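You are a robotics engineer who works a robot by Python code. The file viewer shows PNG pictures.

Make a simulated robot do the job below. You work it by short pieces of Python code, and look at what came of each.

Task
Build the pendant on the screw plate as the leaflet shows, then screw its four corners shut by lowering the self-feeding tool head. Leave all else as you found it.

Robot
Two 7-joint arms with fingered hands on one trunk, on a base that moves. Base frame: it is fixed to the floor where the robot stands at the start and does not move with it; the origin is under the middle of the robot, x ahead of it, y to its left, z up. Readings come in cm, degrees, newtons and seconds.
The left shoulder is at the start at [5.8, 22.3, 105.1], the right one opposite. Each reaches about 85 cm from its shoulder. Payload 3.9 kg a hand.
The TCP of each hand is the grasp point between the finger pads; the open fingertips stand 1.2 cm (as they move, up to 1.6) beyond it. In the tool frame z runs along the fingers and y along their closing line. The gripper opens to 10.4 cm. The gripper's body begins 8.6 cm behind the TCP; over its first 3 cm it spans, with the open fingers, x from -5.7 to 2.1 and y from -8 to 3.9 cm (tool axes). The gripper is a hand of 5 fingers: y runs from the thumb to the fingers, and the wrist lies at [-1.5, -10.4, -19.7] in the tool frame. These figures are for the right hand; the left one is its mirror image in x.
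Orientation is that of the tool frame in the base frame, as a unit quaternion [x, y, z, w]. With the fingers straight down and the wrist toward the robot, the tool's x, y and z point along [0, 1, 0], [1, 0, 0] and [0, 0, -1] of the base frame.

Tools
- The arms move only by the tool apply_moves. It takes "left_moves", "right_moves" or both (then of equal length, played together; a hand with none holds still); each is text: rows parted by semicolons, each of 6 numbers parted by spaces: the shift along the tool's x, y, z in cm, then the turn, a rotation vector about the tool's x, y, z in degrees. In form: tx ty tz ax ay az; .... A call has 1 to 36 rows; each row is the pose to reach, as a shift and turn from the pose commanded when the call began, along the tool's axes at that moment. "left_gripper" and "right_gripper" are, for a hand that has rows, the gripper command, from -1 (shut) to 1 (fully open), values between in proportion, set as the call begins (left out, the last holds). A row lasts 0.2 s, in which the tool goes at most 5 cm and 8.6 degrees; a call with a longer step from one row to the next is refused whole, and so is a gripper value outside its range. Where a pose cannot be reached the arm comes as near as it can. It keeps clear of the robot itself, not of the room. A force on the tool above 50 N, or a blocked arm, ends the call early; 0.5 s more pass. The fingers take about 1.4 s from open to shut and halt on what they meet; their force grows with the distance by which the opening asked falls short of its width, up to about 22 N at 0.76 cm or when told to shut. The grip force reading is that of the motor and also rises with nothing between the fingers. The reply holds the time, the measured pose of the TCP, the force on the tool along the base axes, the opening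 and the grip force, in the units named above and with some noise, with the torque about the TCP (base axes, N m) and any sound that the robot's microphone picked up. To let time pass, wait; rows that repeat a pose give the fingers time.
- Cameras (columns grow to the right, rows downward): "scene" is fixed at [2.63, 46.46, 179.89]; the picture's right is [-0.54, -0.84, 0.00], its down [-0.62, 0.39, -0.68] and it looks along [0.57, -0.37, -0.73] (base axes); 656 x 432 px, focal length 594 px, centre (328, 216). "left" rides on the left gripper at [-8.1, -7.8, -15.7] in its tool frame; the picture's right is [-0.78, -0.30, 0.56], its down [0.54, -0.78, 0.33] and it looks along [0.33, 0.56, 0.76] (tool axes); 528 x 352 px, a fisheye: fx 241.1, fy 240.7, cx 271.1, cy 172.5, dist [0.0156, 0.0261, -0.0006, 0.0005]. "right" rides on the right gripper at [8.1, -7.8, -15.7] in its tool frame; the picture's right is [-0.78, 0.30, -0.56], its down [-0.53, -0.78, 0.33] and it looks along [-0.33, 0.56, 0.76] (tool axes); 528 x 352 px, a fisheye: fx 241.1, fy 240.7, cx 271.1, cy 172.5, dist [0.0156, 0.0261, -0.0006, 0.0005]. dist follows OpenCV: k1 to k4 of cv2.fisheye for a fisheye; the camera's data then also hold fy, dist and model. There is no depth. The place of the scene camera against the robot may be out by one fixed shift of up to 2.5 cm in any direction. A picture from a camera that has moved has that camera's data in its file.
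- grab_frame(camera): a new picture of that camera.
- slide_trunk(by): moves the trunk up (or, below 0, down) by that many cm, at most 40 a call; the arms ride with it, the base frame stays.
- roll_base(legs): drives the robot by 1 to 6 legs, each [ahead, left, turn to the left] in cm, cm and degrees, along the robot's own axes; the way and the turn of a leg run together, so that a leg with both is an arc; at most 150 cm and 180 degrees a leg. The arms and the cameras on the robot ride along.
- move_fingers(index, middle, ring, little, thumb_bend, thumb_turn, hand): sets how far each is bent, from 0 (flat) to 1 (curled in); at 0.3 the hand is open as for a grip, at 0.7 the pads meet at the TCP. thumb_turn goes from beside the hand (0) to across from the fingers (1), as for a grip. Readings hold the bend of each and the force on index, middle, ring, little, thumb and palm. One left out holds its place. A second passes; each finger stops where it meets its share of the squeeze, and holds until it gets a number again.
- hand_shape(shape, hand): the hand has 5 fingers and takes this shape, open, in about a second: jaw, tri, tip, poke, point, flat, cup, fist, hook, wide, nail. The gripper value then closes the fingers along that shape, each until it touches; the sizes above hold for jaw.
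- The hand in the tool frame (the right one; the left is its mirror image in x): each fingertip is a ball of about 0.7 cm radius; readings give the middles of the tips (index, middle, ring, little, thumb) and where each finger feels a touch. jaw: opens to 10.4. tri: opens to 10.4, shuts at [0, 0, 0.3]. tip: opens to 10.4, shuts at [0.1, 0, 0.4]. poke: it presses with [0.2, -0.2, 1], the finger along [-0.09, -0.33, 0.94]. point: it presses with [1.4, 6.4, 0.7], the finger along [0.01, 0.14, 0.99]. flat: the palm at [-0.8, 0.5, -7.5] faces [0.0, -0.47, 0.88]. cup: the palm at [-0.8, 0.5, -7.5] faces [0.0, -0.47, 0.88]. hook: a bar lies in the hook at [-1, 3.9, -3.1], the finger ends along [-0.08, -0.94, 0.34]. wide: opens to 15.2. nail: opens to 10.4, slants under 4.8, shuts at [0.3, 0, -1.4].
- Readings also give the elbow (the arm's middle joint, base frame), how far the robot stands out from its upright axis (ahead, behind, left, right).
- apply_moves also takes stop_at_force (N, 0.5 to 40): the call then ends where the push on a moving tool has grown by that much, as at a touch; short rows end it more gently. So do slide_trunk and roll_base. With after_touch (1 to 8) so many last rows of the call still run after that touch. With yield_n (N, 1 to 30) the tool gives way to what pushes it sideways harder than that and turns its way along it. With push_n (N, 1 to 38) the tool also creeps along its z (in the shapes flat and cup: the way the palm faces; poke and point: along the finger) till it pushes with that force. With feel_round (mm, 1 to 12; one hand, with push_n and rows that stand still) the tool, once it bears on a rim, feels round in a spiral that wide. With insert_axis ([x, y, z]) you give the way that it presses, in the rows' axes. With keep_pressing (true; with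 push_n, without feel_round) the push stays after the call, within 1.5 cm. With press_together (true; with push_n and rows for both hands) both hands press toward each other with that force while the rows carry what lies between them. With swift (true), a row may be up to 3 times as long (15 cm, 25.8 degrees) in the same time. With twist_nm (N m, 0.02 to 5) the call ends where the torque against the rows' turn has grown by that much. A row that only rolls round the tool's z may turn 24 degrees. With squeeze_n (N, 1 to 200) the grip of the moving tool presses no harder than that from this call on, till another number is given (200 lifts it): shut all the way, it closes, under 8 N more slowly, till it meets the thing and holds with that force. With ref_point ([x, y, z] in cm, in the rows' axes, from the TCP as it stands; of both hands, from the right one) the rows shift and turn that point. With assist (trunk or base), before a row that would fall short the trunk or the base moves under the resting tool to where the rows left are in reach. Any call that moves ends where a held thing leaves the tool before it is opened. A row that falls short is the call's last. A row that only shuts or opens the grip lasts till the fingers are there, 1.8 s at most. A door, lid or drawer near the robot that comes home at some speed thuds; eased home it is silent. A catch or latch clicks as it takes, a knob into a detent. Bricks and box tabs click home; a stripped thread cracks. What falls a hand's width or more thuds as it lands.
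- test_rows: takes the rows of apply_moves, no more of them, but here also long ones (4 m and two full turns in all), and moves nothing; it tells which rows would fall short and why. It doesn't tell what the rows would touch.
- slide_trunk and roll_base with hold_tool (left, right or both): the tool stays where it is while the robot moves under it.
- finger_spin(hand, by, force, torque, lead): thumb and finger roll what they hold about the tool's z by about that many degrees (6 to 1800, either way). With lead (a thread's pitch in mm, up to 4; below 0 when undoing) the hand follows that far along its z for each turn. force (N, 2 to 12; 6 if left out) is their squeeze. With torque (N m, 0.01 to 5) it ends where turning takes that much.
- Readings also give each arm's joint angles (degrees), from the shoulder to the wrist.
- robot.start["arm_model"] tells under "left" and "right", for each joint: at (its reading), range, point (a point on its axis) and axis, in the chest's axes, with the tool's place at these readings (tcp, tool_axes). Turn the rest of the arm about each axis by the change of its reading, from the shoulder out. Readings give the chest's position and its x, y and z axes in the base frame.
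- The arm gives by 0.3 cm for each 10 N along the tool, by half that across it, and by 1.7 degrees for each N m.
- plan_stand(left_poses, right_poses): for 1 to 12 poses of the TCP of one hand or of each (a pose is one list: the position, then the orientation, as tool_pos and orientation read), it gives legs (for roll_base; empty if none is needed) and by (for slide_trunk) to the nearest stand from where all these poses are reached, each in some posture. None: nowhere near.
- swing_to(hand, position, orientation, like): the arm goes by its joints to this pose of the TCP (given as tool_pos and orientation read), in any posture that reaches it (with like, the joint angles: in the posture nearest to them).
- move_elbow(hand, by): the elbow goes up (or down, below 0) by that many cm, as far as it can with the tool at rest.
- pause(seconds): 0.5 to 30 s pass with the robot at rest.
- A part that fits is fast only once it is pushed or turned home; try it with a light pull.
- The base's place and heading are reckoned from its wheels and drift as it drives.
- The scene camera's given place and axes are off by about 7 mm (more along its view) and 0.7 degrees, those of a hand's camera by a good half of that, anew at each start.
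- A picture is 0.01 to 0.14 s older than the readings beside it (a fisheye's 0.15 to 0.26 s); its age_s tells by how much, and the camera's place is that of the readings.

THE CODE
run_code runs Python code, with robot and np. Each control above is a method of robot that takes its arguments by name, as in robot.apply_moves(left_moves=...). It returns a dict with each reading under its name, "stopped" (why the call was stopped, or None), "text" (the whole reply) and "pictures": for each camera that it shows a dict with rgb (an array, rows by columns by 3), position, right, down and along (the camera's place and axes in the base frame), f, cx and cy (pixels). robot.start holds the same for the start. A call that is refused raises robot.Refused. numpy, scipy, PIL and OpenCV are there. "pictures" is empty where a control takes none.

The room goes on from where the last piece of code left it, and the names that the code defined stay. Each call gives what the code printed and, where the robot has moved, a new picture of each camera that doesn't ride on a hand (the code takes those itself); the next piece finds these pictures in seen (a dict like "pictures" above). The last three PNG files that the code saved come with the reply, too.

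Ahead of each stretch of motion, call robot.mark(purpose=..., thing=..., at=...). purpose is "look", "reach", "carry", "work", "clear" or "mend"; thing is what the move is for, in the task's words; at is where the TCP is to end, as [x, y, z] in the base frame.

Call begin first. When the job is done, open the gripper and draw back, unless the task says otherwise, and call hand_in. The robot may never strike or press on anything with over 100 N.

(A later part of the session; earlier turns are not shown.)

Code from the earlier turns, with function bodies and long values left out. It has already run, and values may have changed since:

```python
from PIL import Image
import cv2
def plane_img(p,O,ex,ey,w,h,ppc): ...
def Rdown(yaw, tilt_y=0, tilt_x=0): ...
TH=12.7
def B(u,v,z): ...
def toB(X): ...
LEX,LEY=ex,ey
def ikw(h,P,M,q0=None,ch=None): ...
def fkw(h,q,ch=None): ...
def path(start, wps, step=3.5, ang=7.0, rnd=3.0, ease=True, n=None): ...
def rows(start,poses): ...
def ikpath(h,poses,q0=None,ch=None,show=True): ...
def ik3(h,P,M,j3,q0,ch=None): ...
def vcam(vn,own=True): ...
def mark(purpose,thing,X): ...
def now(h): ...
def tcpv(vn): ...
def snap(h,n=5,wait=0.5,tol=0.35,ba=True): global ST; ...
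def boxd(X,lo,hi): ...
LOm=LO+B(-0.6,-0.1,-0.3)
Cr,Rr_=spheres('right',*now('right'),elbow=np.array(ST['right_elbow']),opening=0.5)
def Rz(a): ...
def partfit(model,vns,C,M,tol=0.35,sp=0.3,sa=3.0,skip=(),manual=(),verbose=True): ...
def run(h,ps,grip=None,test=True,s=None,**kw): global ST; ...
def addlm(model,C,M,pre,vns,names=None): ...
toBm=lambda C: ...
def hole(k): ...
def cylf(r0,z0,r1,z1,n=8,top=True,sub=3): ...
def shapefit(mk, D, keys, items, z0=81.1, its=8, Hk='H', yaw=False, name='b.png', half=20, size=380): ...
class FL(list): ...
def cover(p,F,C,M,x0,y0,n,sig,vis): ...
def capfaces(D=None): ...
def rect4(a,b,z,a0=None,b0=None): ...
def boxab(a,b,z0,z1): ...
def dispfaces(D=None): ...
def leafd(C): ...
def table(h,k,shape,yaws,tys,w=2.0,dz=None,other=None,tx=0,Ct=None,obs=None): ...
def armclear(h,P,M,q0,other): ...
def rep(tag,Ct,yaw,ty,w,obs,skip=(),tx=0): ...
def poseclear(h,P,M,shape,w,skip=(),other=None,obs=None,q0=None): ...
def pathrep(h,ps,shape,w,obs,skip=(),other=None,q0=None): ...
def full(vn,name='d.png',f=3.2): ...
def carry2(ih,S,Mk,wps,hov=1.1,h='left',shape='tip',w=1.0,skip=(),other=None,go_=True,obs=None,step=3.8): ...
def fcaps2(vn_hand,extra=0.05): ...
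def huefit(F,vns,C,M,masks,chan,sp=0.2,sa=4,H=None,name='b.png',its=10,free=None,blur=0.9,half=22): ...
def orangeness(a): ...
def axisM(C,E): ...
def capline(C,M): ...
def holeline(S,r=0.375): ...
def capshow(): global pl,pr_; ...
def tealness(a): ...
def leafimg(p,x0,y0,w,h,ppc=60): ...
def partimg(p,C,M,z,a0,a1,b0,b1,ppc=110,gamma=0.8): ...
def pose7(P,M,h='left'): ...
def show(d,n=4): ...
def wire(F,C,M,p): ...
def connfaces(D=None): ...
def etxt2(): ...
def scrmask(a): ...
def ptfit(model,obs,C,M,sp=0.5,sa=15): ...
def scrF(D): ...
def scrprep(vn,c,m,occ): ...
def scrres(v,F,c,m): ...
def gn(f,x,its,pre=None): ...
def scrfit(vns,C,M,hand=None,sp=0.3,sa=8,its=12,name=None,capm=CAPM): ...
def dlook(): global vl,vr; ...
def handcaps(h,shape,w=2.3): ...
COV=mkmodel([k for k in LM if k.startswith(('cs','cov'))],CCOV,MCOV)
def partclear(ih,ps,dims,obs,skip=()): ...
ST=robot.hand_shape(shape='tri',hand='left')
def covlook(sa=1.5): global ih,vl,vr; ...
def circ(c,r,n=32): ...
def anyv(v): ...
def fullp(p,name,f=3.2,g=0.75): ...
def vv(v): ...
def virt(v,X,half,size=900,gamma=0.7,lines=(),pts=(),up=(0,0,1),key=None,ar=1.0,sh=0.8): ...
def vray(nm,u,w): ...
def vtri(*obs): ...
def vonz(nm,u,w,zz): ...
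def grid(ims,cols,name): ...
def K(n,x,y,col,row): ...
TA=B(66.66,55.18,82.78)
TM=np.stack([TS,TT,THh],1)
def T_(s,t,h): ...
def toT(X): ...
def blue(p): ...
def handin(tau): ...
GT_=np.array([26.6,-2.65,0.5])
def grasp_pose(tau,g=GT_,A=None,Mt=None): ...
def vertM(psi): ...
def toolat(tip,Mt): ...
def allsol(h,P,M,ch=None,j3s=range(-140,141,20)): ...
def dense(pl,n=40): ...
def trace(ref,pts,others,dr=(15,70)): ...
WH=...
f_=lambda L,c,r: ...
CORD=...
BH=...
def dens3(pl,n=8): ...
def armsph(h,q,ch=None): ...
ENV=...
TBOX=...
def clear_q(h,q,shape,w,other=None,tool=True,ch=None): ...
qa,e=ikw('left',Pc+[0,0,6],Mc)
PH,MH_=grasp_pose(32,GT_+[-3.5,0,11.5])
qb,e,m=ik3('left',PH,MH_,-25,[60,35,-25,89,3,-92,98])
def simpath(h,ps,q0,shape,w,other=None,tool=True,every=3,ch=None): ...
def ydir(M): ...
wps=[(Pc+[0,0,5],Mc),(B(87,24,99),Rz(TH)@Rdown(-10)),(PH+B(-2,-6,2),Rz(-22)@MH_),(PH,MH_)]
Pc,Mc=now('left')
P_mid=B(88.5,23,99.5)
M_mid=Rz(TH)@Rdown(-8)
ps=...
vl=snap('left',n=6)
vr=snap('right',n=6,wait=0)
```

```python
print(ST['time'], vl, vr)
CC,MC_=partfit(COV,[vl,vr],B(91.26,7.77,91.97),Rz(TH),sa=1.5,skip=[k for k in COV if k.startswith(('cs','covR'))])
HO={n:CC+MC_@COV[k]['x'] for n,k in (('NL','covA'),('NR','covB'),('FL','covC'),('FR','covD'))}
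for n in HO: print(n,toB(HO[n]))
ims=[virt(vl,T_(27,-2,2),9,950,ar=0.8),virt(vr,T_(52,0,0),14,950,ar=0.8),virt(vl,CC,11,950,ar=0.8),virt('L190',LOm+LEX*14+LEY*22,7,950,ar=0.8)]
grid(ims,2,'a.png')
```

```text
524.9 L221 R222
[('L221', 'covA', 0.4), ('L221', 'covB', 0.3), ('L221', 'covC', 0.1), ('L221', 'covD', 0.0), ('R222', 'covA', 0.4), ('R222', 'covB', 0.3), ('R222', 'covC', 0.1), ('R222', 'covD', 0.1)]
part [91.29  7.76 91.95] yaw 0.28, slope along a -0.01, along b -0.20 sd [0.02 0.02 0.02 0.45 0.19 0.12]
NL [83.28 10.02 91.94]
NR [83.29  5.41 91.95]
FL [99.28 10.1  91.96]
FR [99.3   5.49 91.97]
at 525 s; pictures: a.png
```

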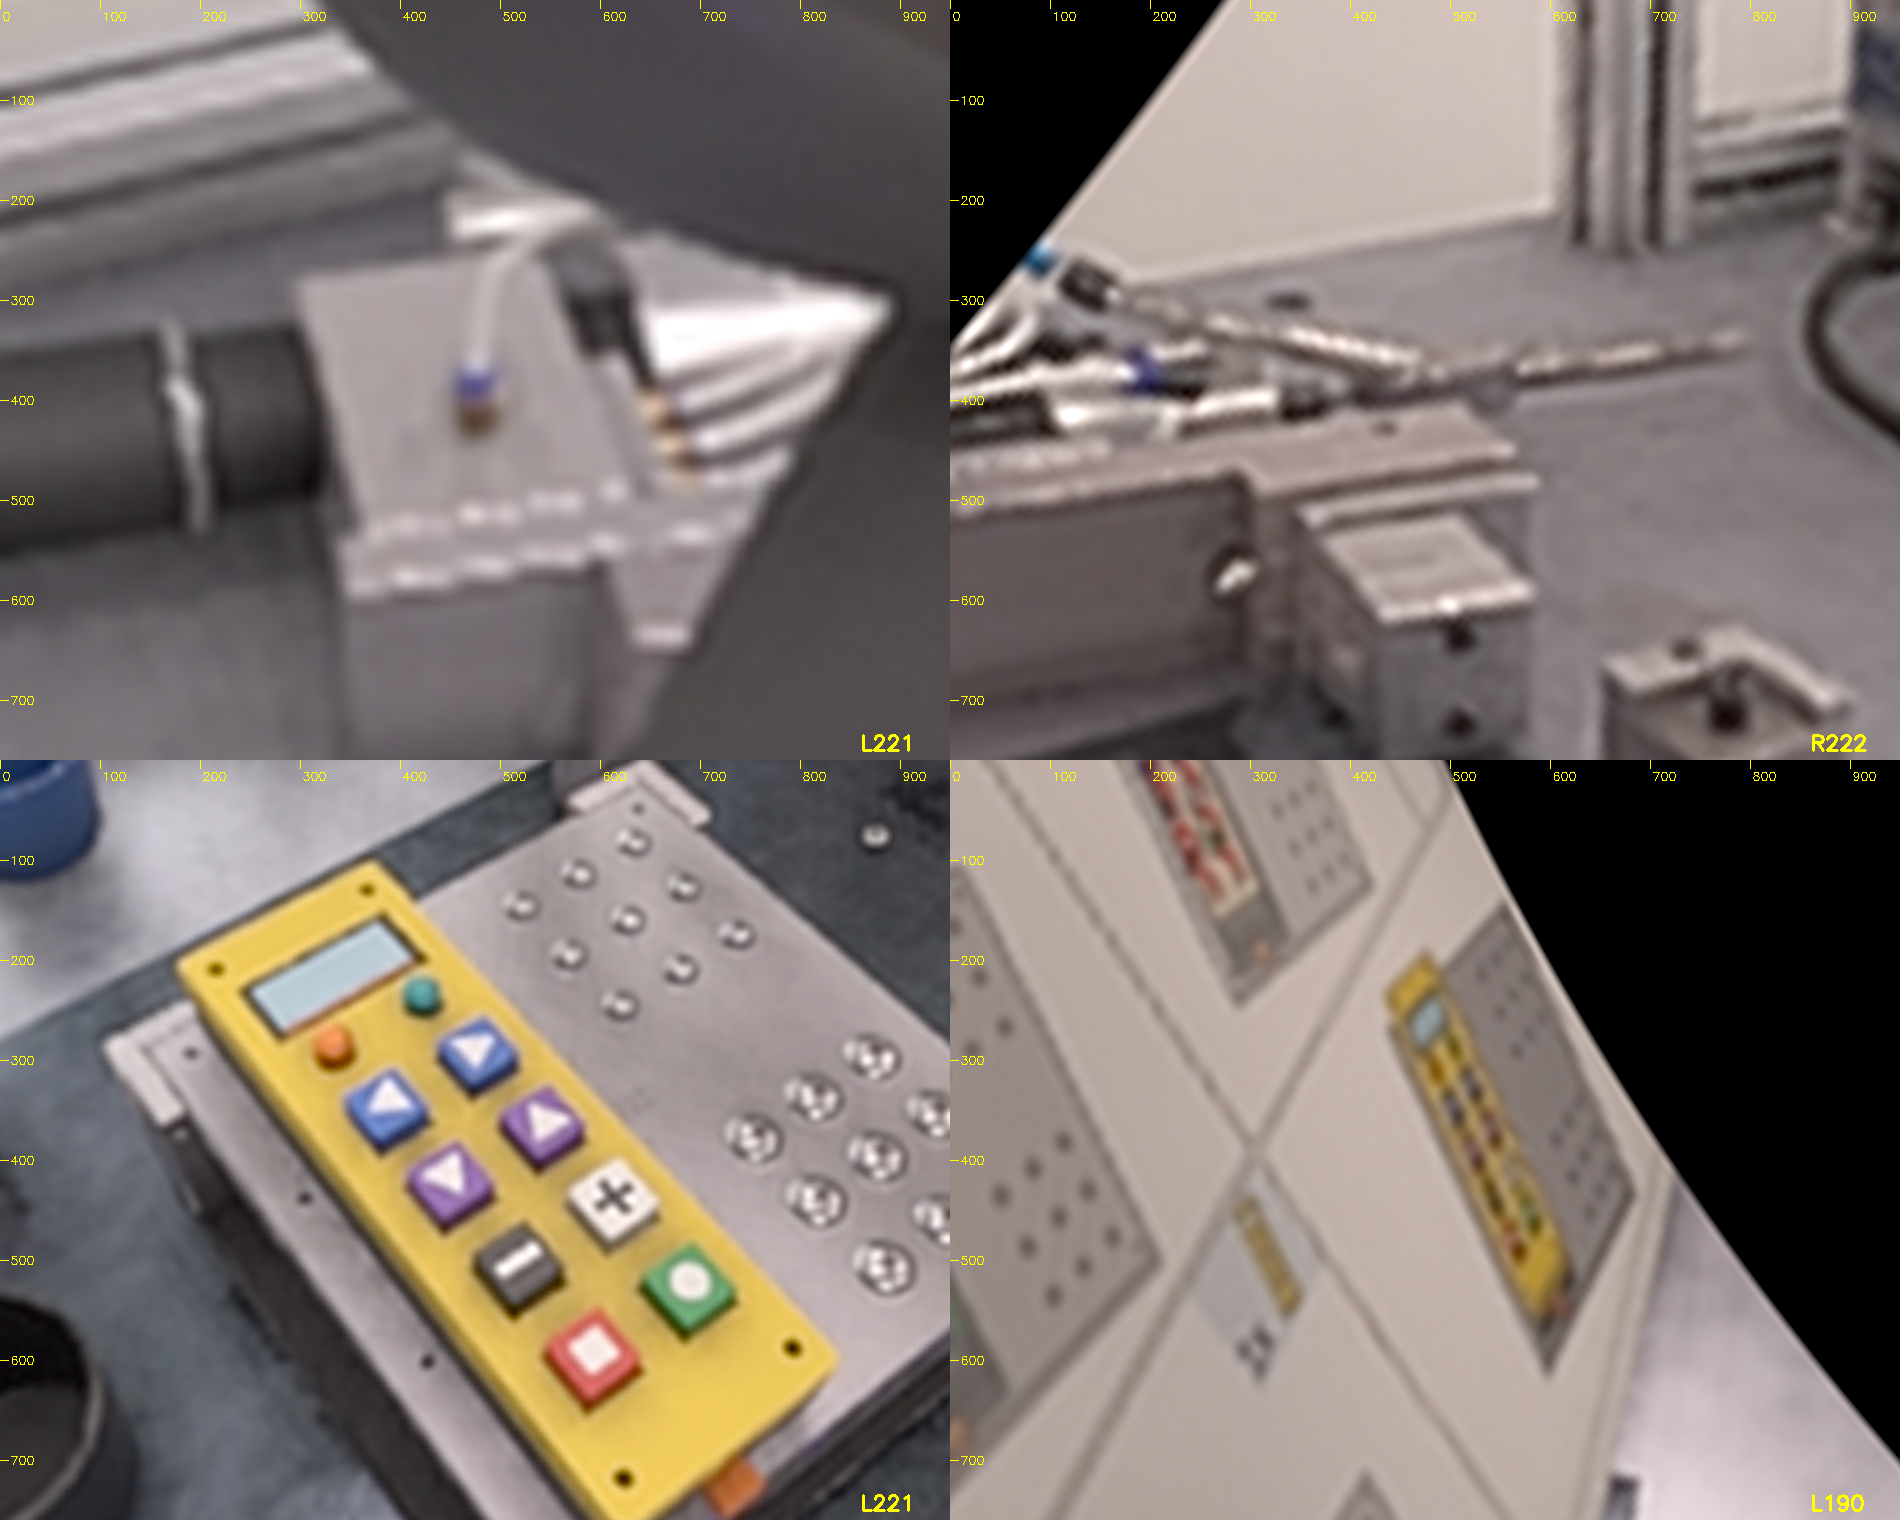

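```python
addlm(COV,CC,MC_,'',[vl,vr],names=['covA','covB','covC','covD'])
THING='self-feeding tool head'
PH,MH_=grasp_pose(32,GT_+[-3.0,0,9.5])
mark('reach',THING,PH)
ST=robot.hand_shape(shape='jaw',hand='left')
s=now('left')
ps=path(s,[(PH+B(-0.5,-7,3.5),Rz(-24)@MH_),(PH,MH_)],step=3.5,ang=7.5,rnd=3)
o=simpath('left',ps,ST['left_joint angles'],'jaw',10.4,(Cr,Rr_))
run('left',ps,s=s)
print(etxt2())
vl=snap('left',n=8); full(vl,'a.png')
```

```text
0 [88.6 23.8 99.2] [ 133   37 -115   89   90  -59   50] 0.0 [ 56.  47. 119.] {'cord': 2.6, 'wallL': 8.6, 'postL': 10.0}
3 [88.7 29.3 98.3] [ 135   45 -119   96   79  -58   73] 0.0 [ 53.  51. 118.] {'cord': -0.5, 'wallL': 6.2, 'white': 7.8}
6 [88.8 34.9 97.4] [ 135   52 -121  101   70  -60   95] 0.0 [ 51.  54. 117.] {'cord': -0.5, 'white': 5.3, 'wallL': 5.7}
9 [88.9 40.4 96.5] [ 135   58 -123  103   63  -63  115] 0.0 [ 49.  56. 115.] {'cord': -1.4, 'white': 4.2, 'wallL': 5.2}
12 [89.3 46.4 93.9] [ 132   57 -125   99   58  -72  132] 0.0 [ 50.  56. 114.] {'cord': -1.9, 'wallL': 4.7, 'motor': 5.7}
14 [89.5 48.6 92.8] [ 130   56 -125   97   57  -75  137] 0.01 [ 51.  56. 114.] {'cord': -1.7, 'wallL': 4.5, 'motor': 4.8}
left t 529.1 B [89.58 48.57 92.61] yaw 79.9 zax [ 0.53 -0.1  -0.84] F [-0.03  0.31  0.7 ] T [0.02 0.02 0.01] w 9.87 gf 0.0 ff [0.0, 0.0, 0.0, 0.0, 0.1, 0.1]
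   q [127.3, 57.2, -120.9, 97.3, 55.0, -76.5, 136.6] elbow [ 50.17  56.28 113.1 ] tips [-0.57, 5.81, 0.3] [-0.02, -6.02, 0.16] stopped: None
[]
None
L223 landmarks 0 TCP [89.56 48.58 92.66] yaw 79.89 zax [0.5296, -0.0932] VD [0. 0. 0. 0. 0. 0.] F [-0.44  0.31 -0.2 ] w 9.87
at 530 s; pictures: scene, a.png
```

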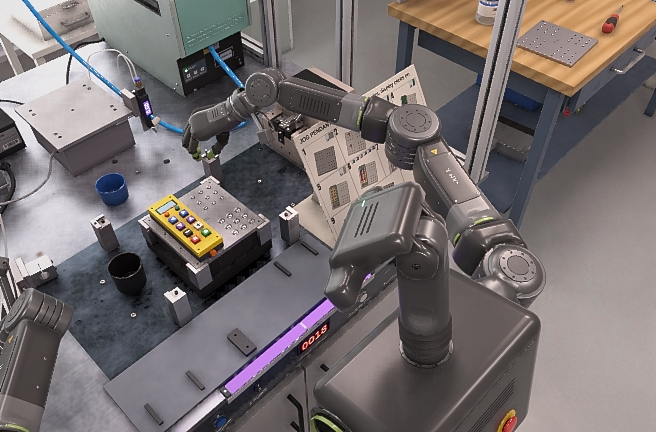

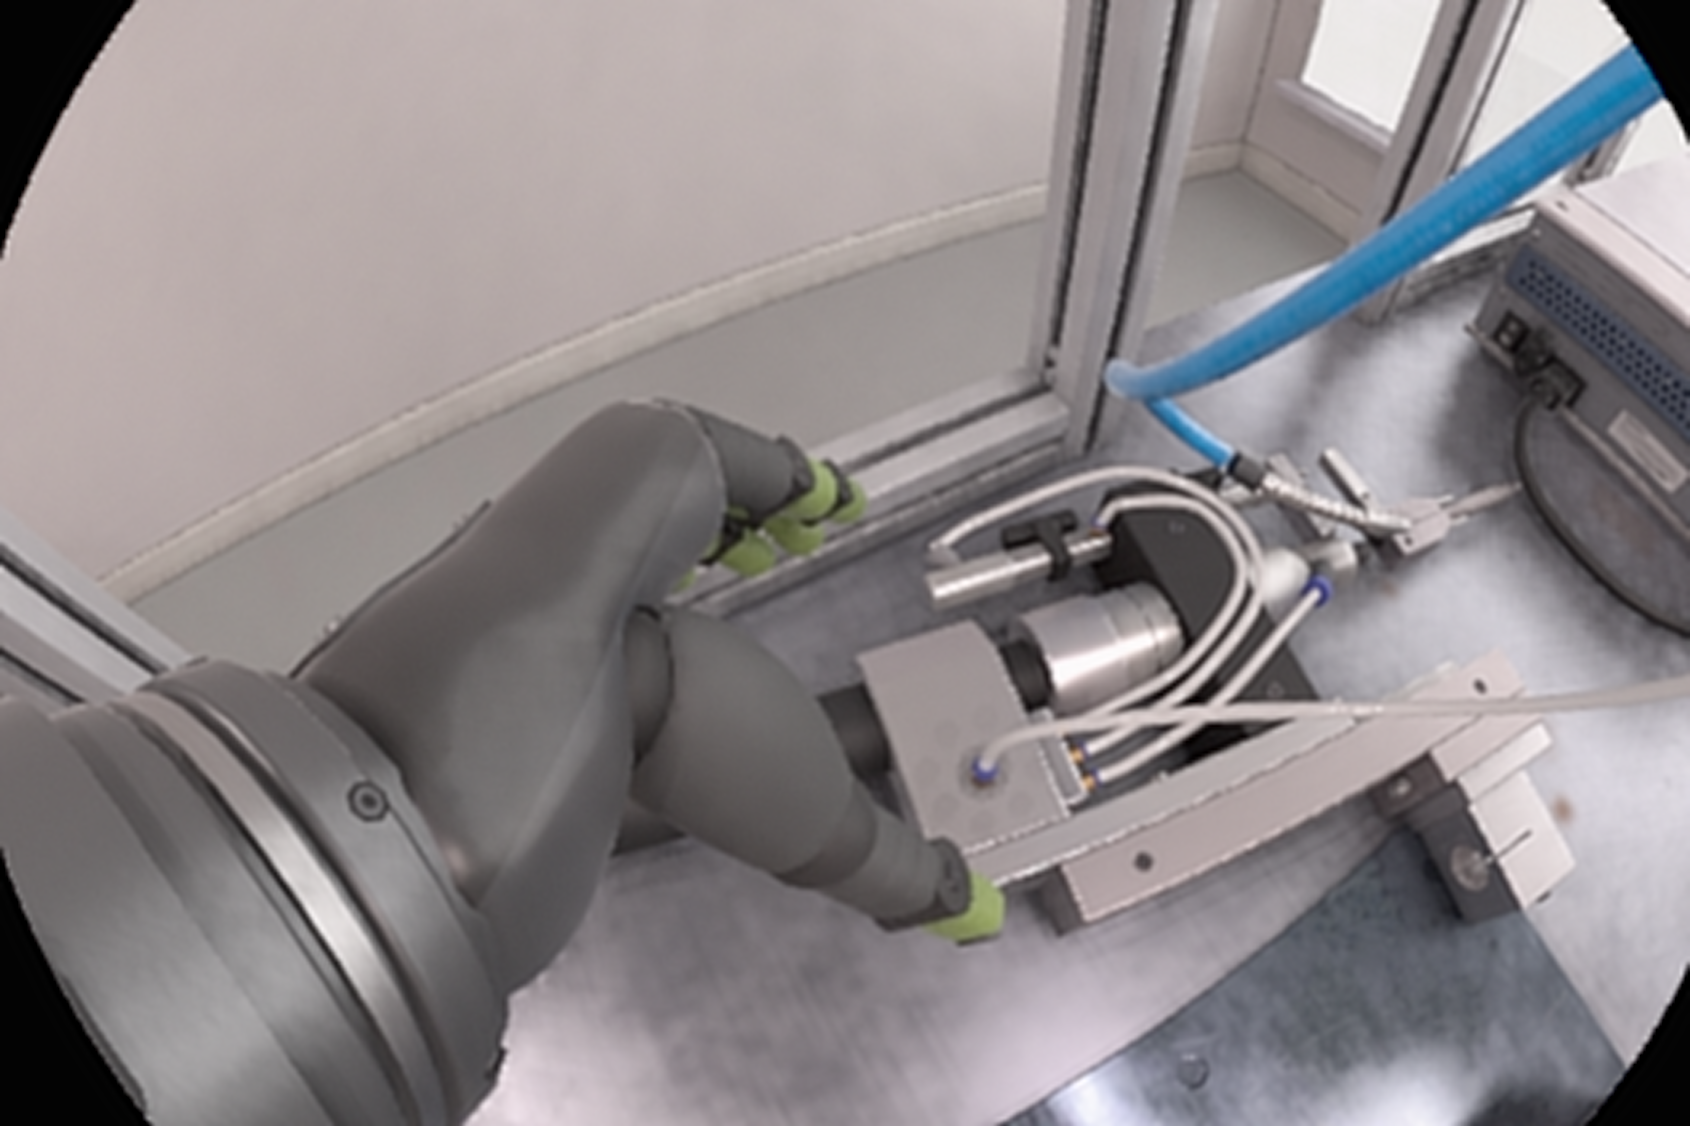

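```python
def orthoT(v,h,s0,s1,t0,t1,ppc=50,A=None,Mt=None,gamma=0.8):
    A=TA if A is None else A; Mt=TM if Mt is None else Mt
    a=plane_img(vv(v),A+Mt@[s0,t1,h],Mt[:,0],-Mt[:,1],s1-s0,t1-t0,ppc); im=np.ascontiguousarray((np.clip(a/255,0,1)**gamma*255).astype(np.uint8))
    for s_ in range(int(np.ceil(s0)),int(s1)+1):
        x=int((s_-s0)*ppc); cv2.line(im,(x,0),(x,8),(255,255,0)); 
        if s_%2==0: cv2.putText(im,str(s_),(x-8,22),0,0.45,(255,255,0),1)
        for t_ in range(int(np.ceil(t0)),int(t1)+1): cv2.circle(im,(x,int((t1-t_)*ppc)),1,(0,255,255) if (s_%2 or t_%2) else (255,0,0),-1)
    for t_ in range(int(np.ceil(t0)),int(t1)+1):
        if t_%2==0: cv2.putText(im,str(t_),(2,int((t1-t_)*ppc)+4),0,0.45,(255,255,0),1)
    return im
Image.fromarray(np.vstack([orthoT('L223',2.1,18,52,-17,8,54),orthoT('L221',2.1,18,52,-11,7,54)])).save('a.png')
```

```text
at 530 s; pictures: none, as the robot has not moved
```

```python
im=np.vstack([orthoT('L223',2.1,18,52,-17,8,54),orthoT('L221',2.1,18,52,-11,7,54)]); print(im.shape)
Image.fromarray(im[:1350]).save('b.png'); Image.fromarray(im[1350:]).save('c.png')
```

```text
(2322, 1836, 3)
at 530 s; pictures: b.png, c.png
```

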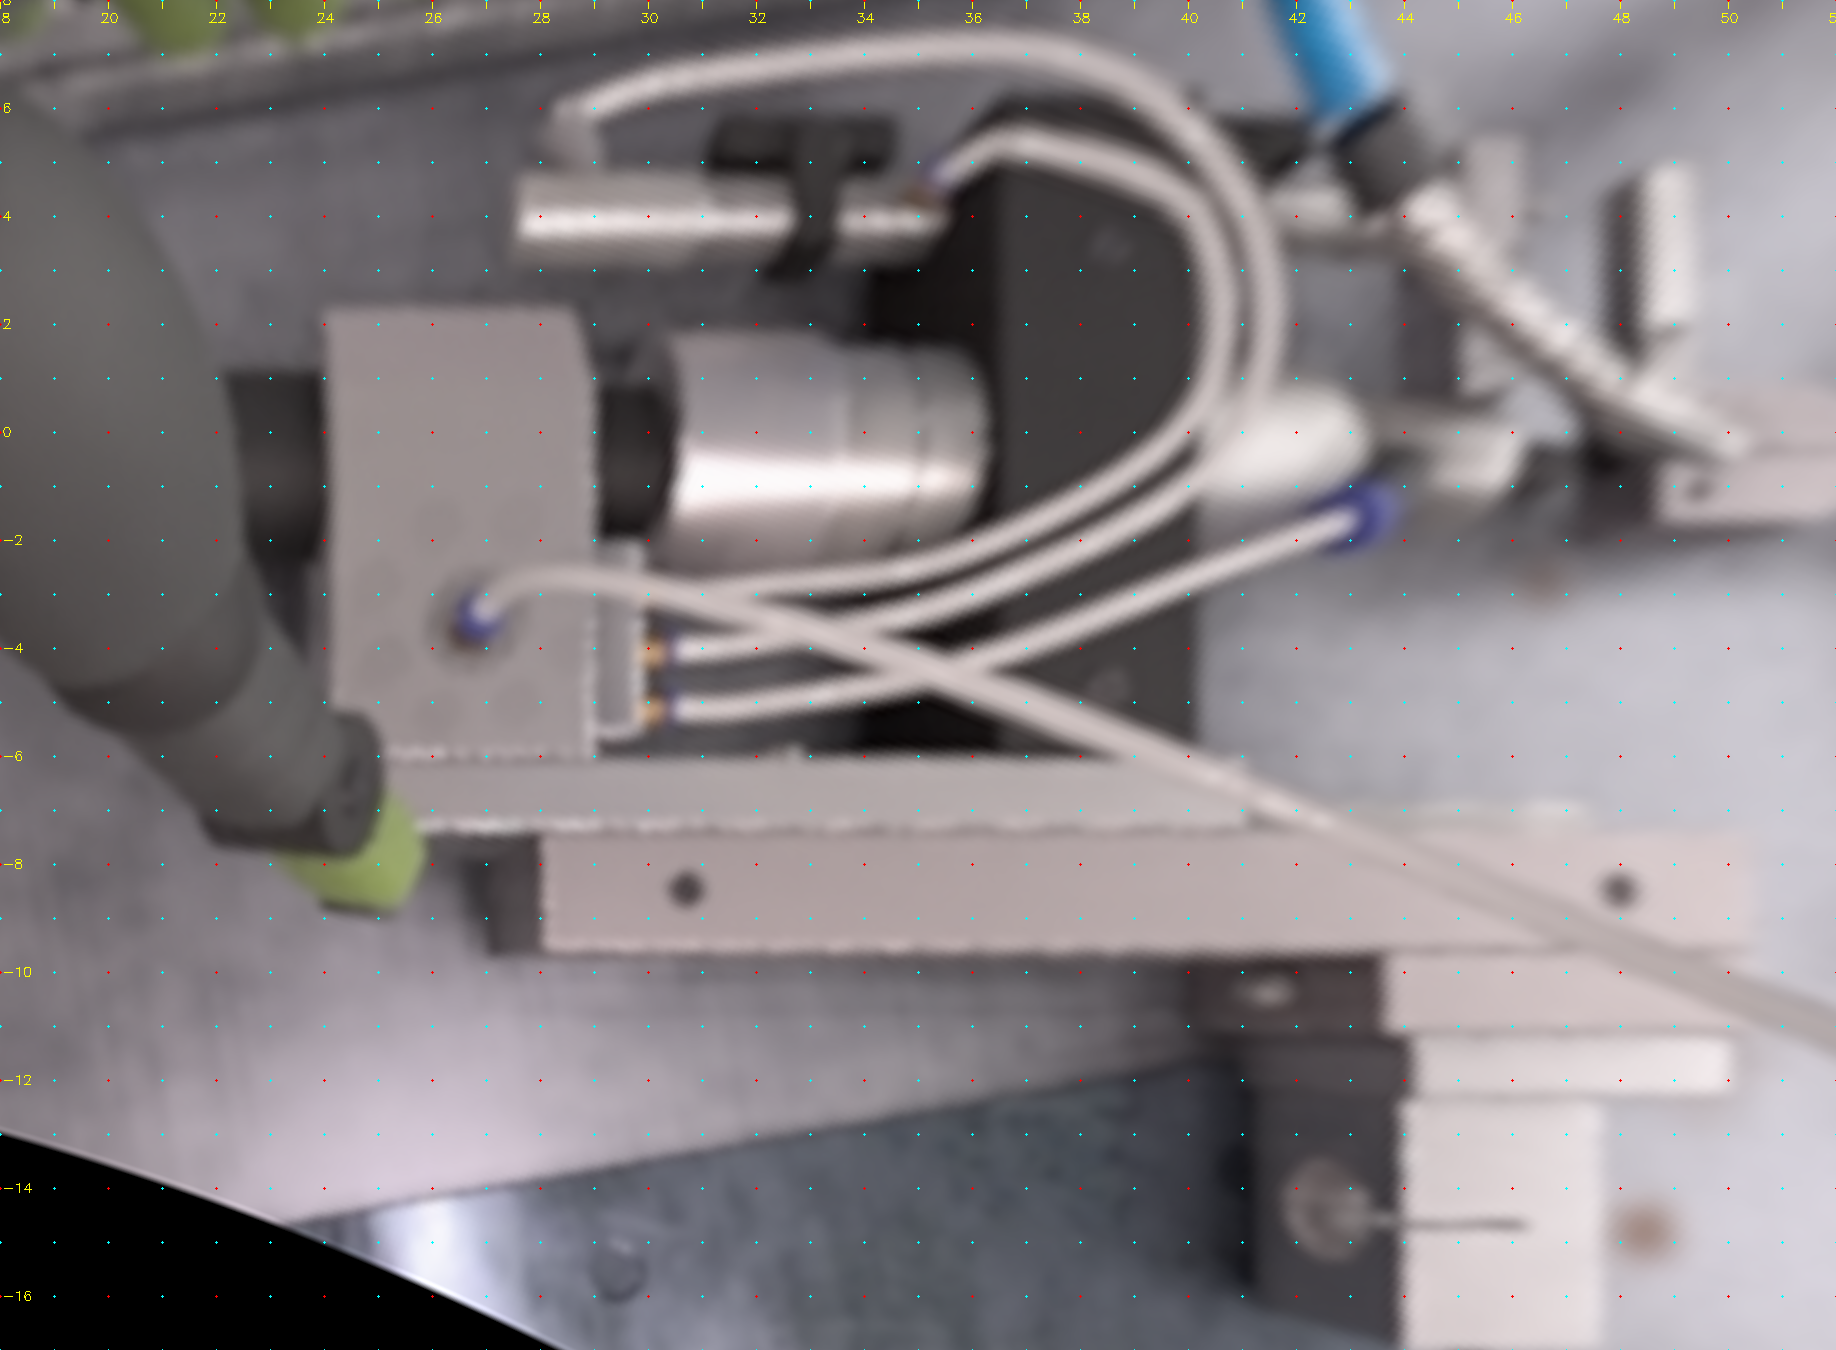

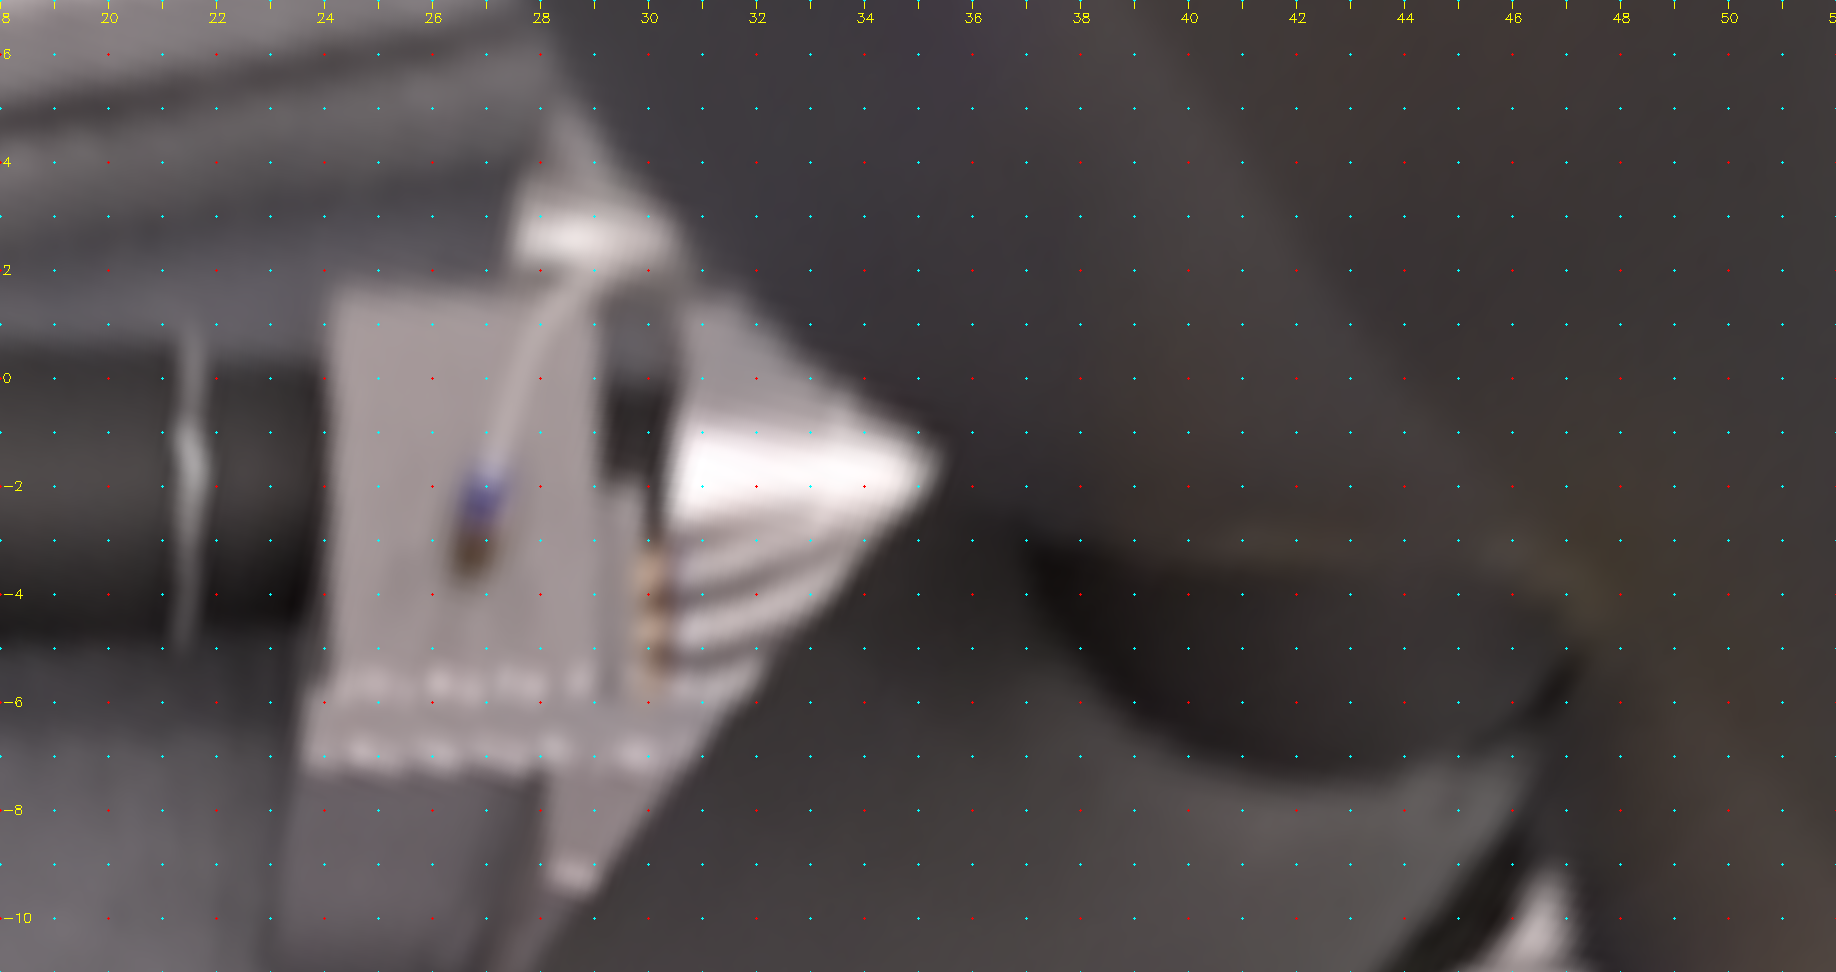

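```python
print(toT(vcam('L223')['position']),toT(vcam('L221')['position']))
TAU=35; GT_=np.array([26.3,-2.2,0.3])
PG,MG_=grasp_pose(TAU,GT_)
mark('reach',THING,PG)
ST=robot.hand_shape(shape='wide',hand='left'); print(ST['left_fingertips'],ST['left_grip_width'],ST['left_bend'])
s=now('left'); P1=grasp_pose(TAU,GT_+[-1.3,0,3.6])[0]
ps=path(s,[(P1,MG_)],step=2.2,ang=5)
gw=lambda w:2*w/15.2-1
run('left',ps,s=s,grip=gw(12.6))
vl=snap('left',n=6)
P,M=now('left'); print(ST['left_grip_width'],[toT(P+M@np.array(t)) for t in ST['left_fingertips']])
full(vl,'a.png')
```

```text
[ 21.64 -10.6   27.6 ] [ 19.35 -36.16  32.58]
[[-0.57, 8.26, -1.27], [1.14, 8.27, -1.15], [2.82, 7.95, -1.42], [4.41, 7.58, -3.55], [0.22, -8.26, -1.4]] 14.97 [0.14, 0.17, 0.16, 0.02, 0.0, 1.0]
left t 533.1 B [90.86 48.84 86.71] yaw 80.8 zax [ 0.56 -0.09 -0.82] F [ 0.24  0.15 -0.5 ] T [ 0.02 -0.02  0.01] w 12.57 gf 0.0 ff [0.0, 0.1, 0.0, 0.1, 0.0, 0.1]
   q [115.2, 56.5, -117.6, 94.7, 46.8, -72.2, 143.4] elbow [ 51.76  55.66 109.68] tips [-0.6, 6.92, -0.4] [-0.05, -7.0, -0.45] stopped: None
L224 landmarks 0 TCP [90.86 48.82 86.7 ] yaw 80.73 zax [0.5596, -0.0948] VD [0. 0. 0. 0. 0. 0.] F [ 0.36 -0.7   0.2 ] w 12.57
12.57 [array([25.14,  4.75,  4.57]), array([23.73,  4.87,  3.46]), array([22.36,  4.89,  2.8 ]), array([19.76,  4.5 ,  3.65]), array([24.77, -9.18,  4.35])]
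at 534 s; pictures: scene, a.png
```

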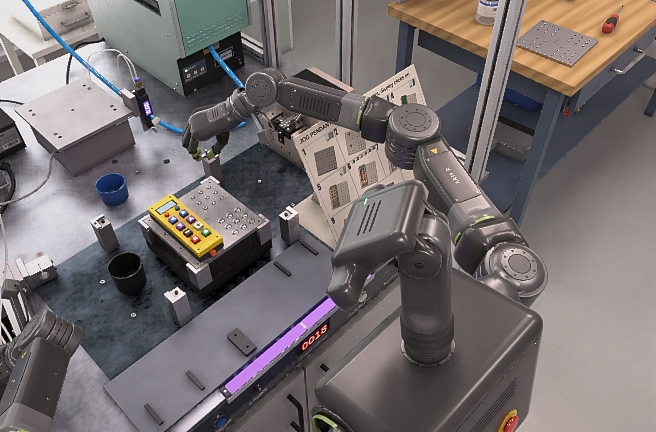

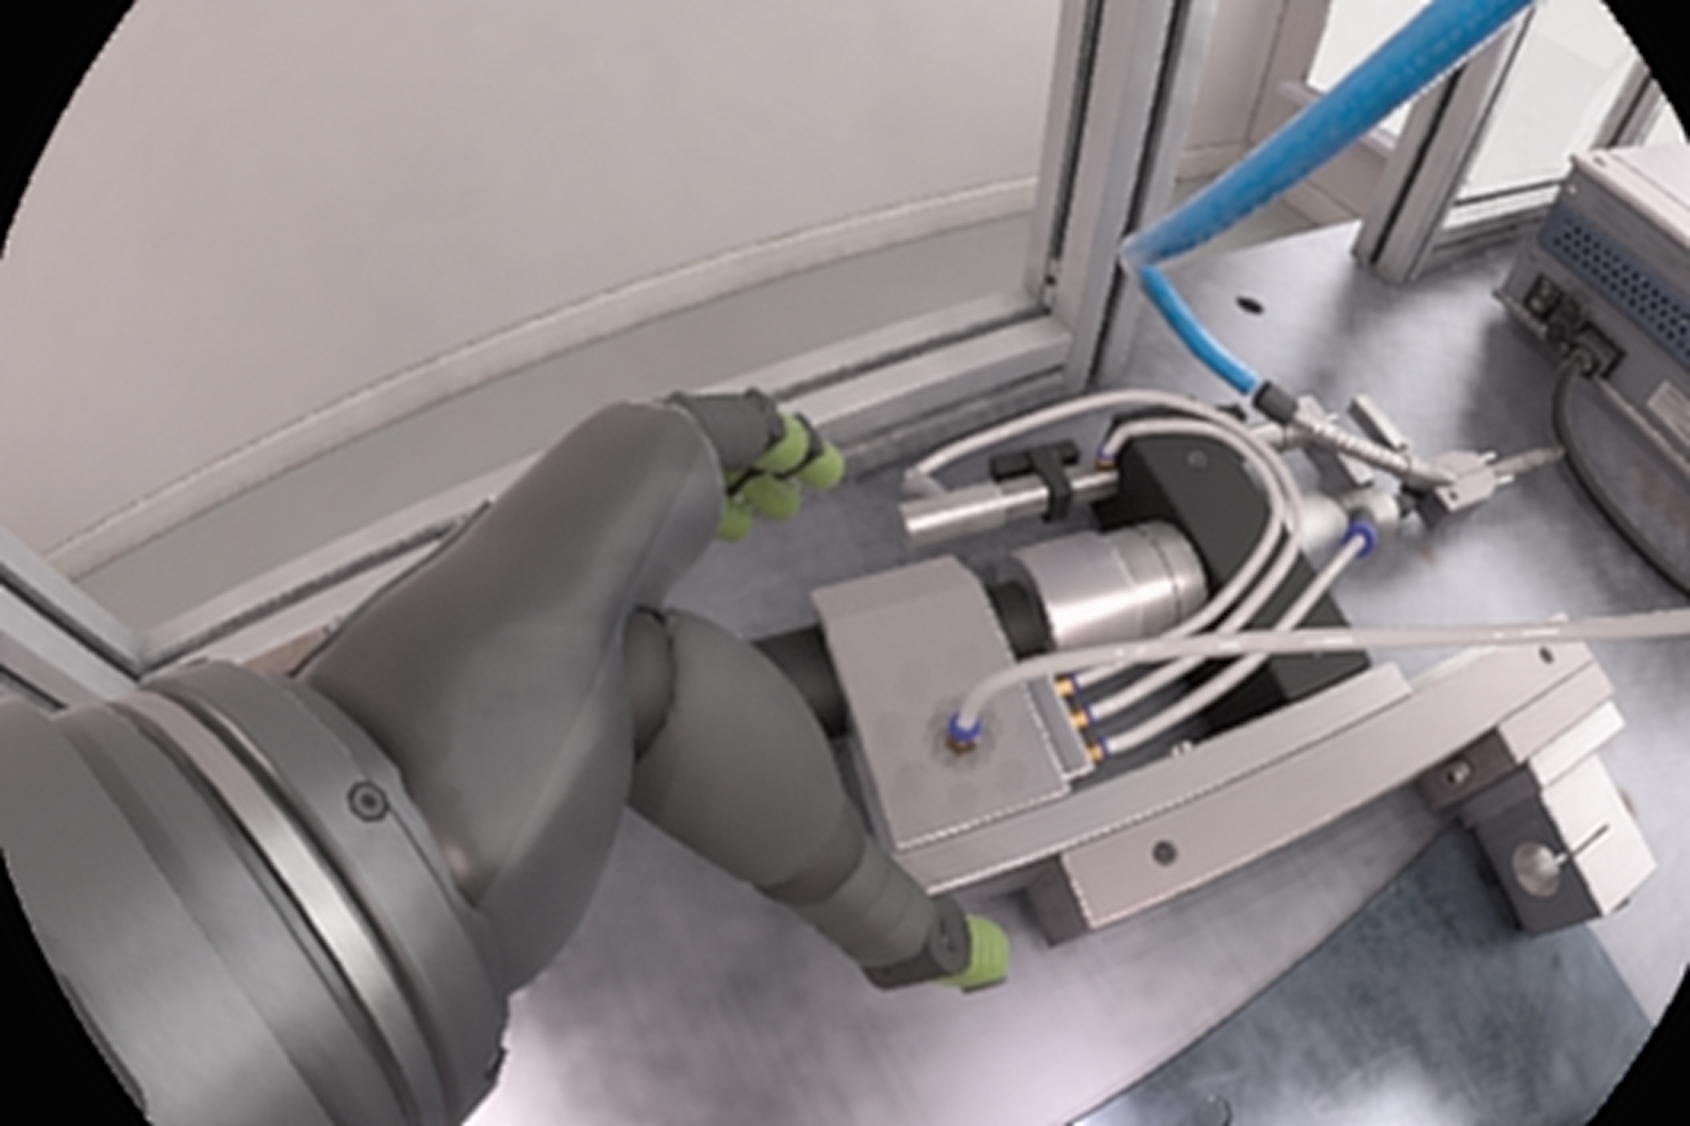

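```python
def handplane(v,x,ppc=50):
    P,M=tcpv(v); a=plane_img(vcam(v),P+M@[x,-10,-10],M[:,1],M[:,2],19,13,ppc); im=np.ascontiguousarray((np.clip(a/255,0,1)**0.6*255).astype(np.uint8))
    for y in range(-10,10):
        cv2.putText(im,str(y),(int((y+10)*ppc)-6,12),0,0.4,(255,255,0),1)
        for z in range(-10,4): cv2.circle(im,(int((y+10)*ppc),int((z+10)*ppc)),1,(0,255,255),-1)
    for z in range(-9,4): cv2.putText(im,str(z),(2,int((z+10)*ppc)+4),0,0.4,(255,255,0),1)
    return im
sec=np.array([[-7.35,-2.3],[-7.35,2.3],[1,2.15],[3,0.7],[3,-0.7],[1,-2.15],[-7.35,-2.3]])
ims=[]
for v,x in (('L223',0),('L224',0),('L223',-0.55),('L224',-0.55)):
    im=handplane(v,x); yz=np.stack([sec[:,0]-GT_[1],-(sec[:,1]-GT_[2]+x*np.sin(np.radians(TAU)))/np.cos(np.radians(TAU))],1)
    cv2.polylines(im,[((yz+10)*50).astype(np.int32)],False,(255,0,0),1,cv2.LINE_AA); ims.append(im)
grid(ims,2,'b.png')
Image.fromarray(orthoT('L224',2.1,18,40,-12,8,70)).save('c.png'); print(toT(vcam('L224')['position']))
```

```text
[ 22.37 -10.08  21.6 ]
at 534 s; pictures: b.png, c.png
```

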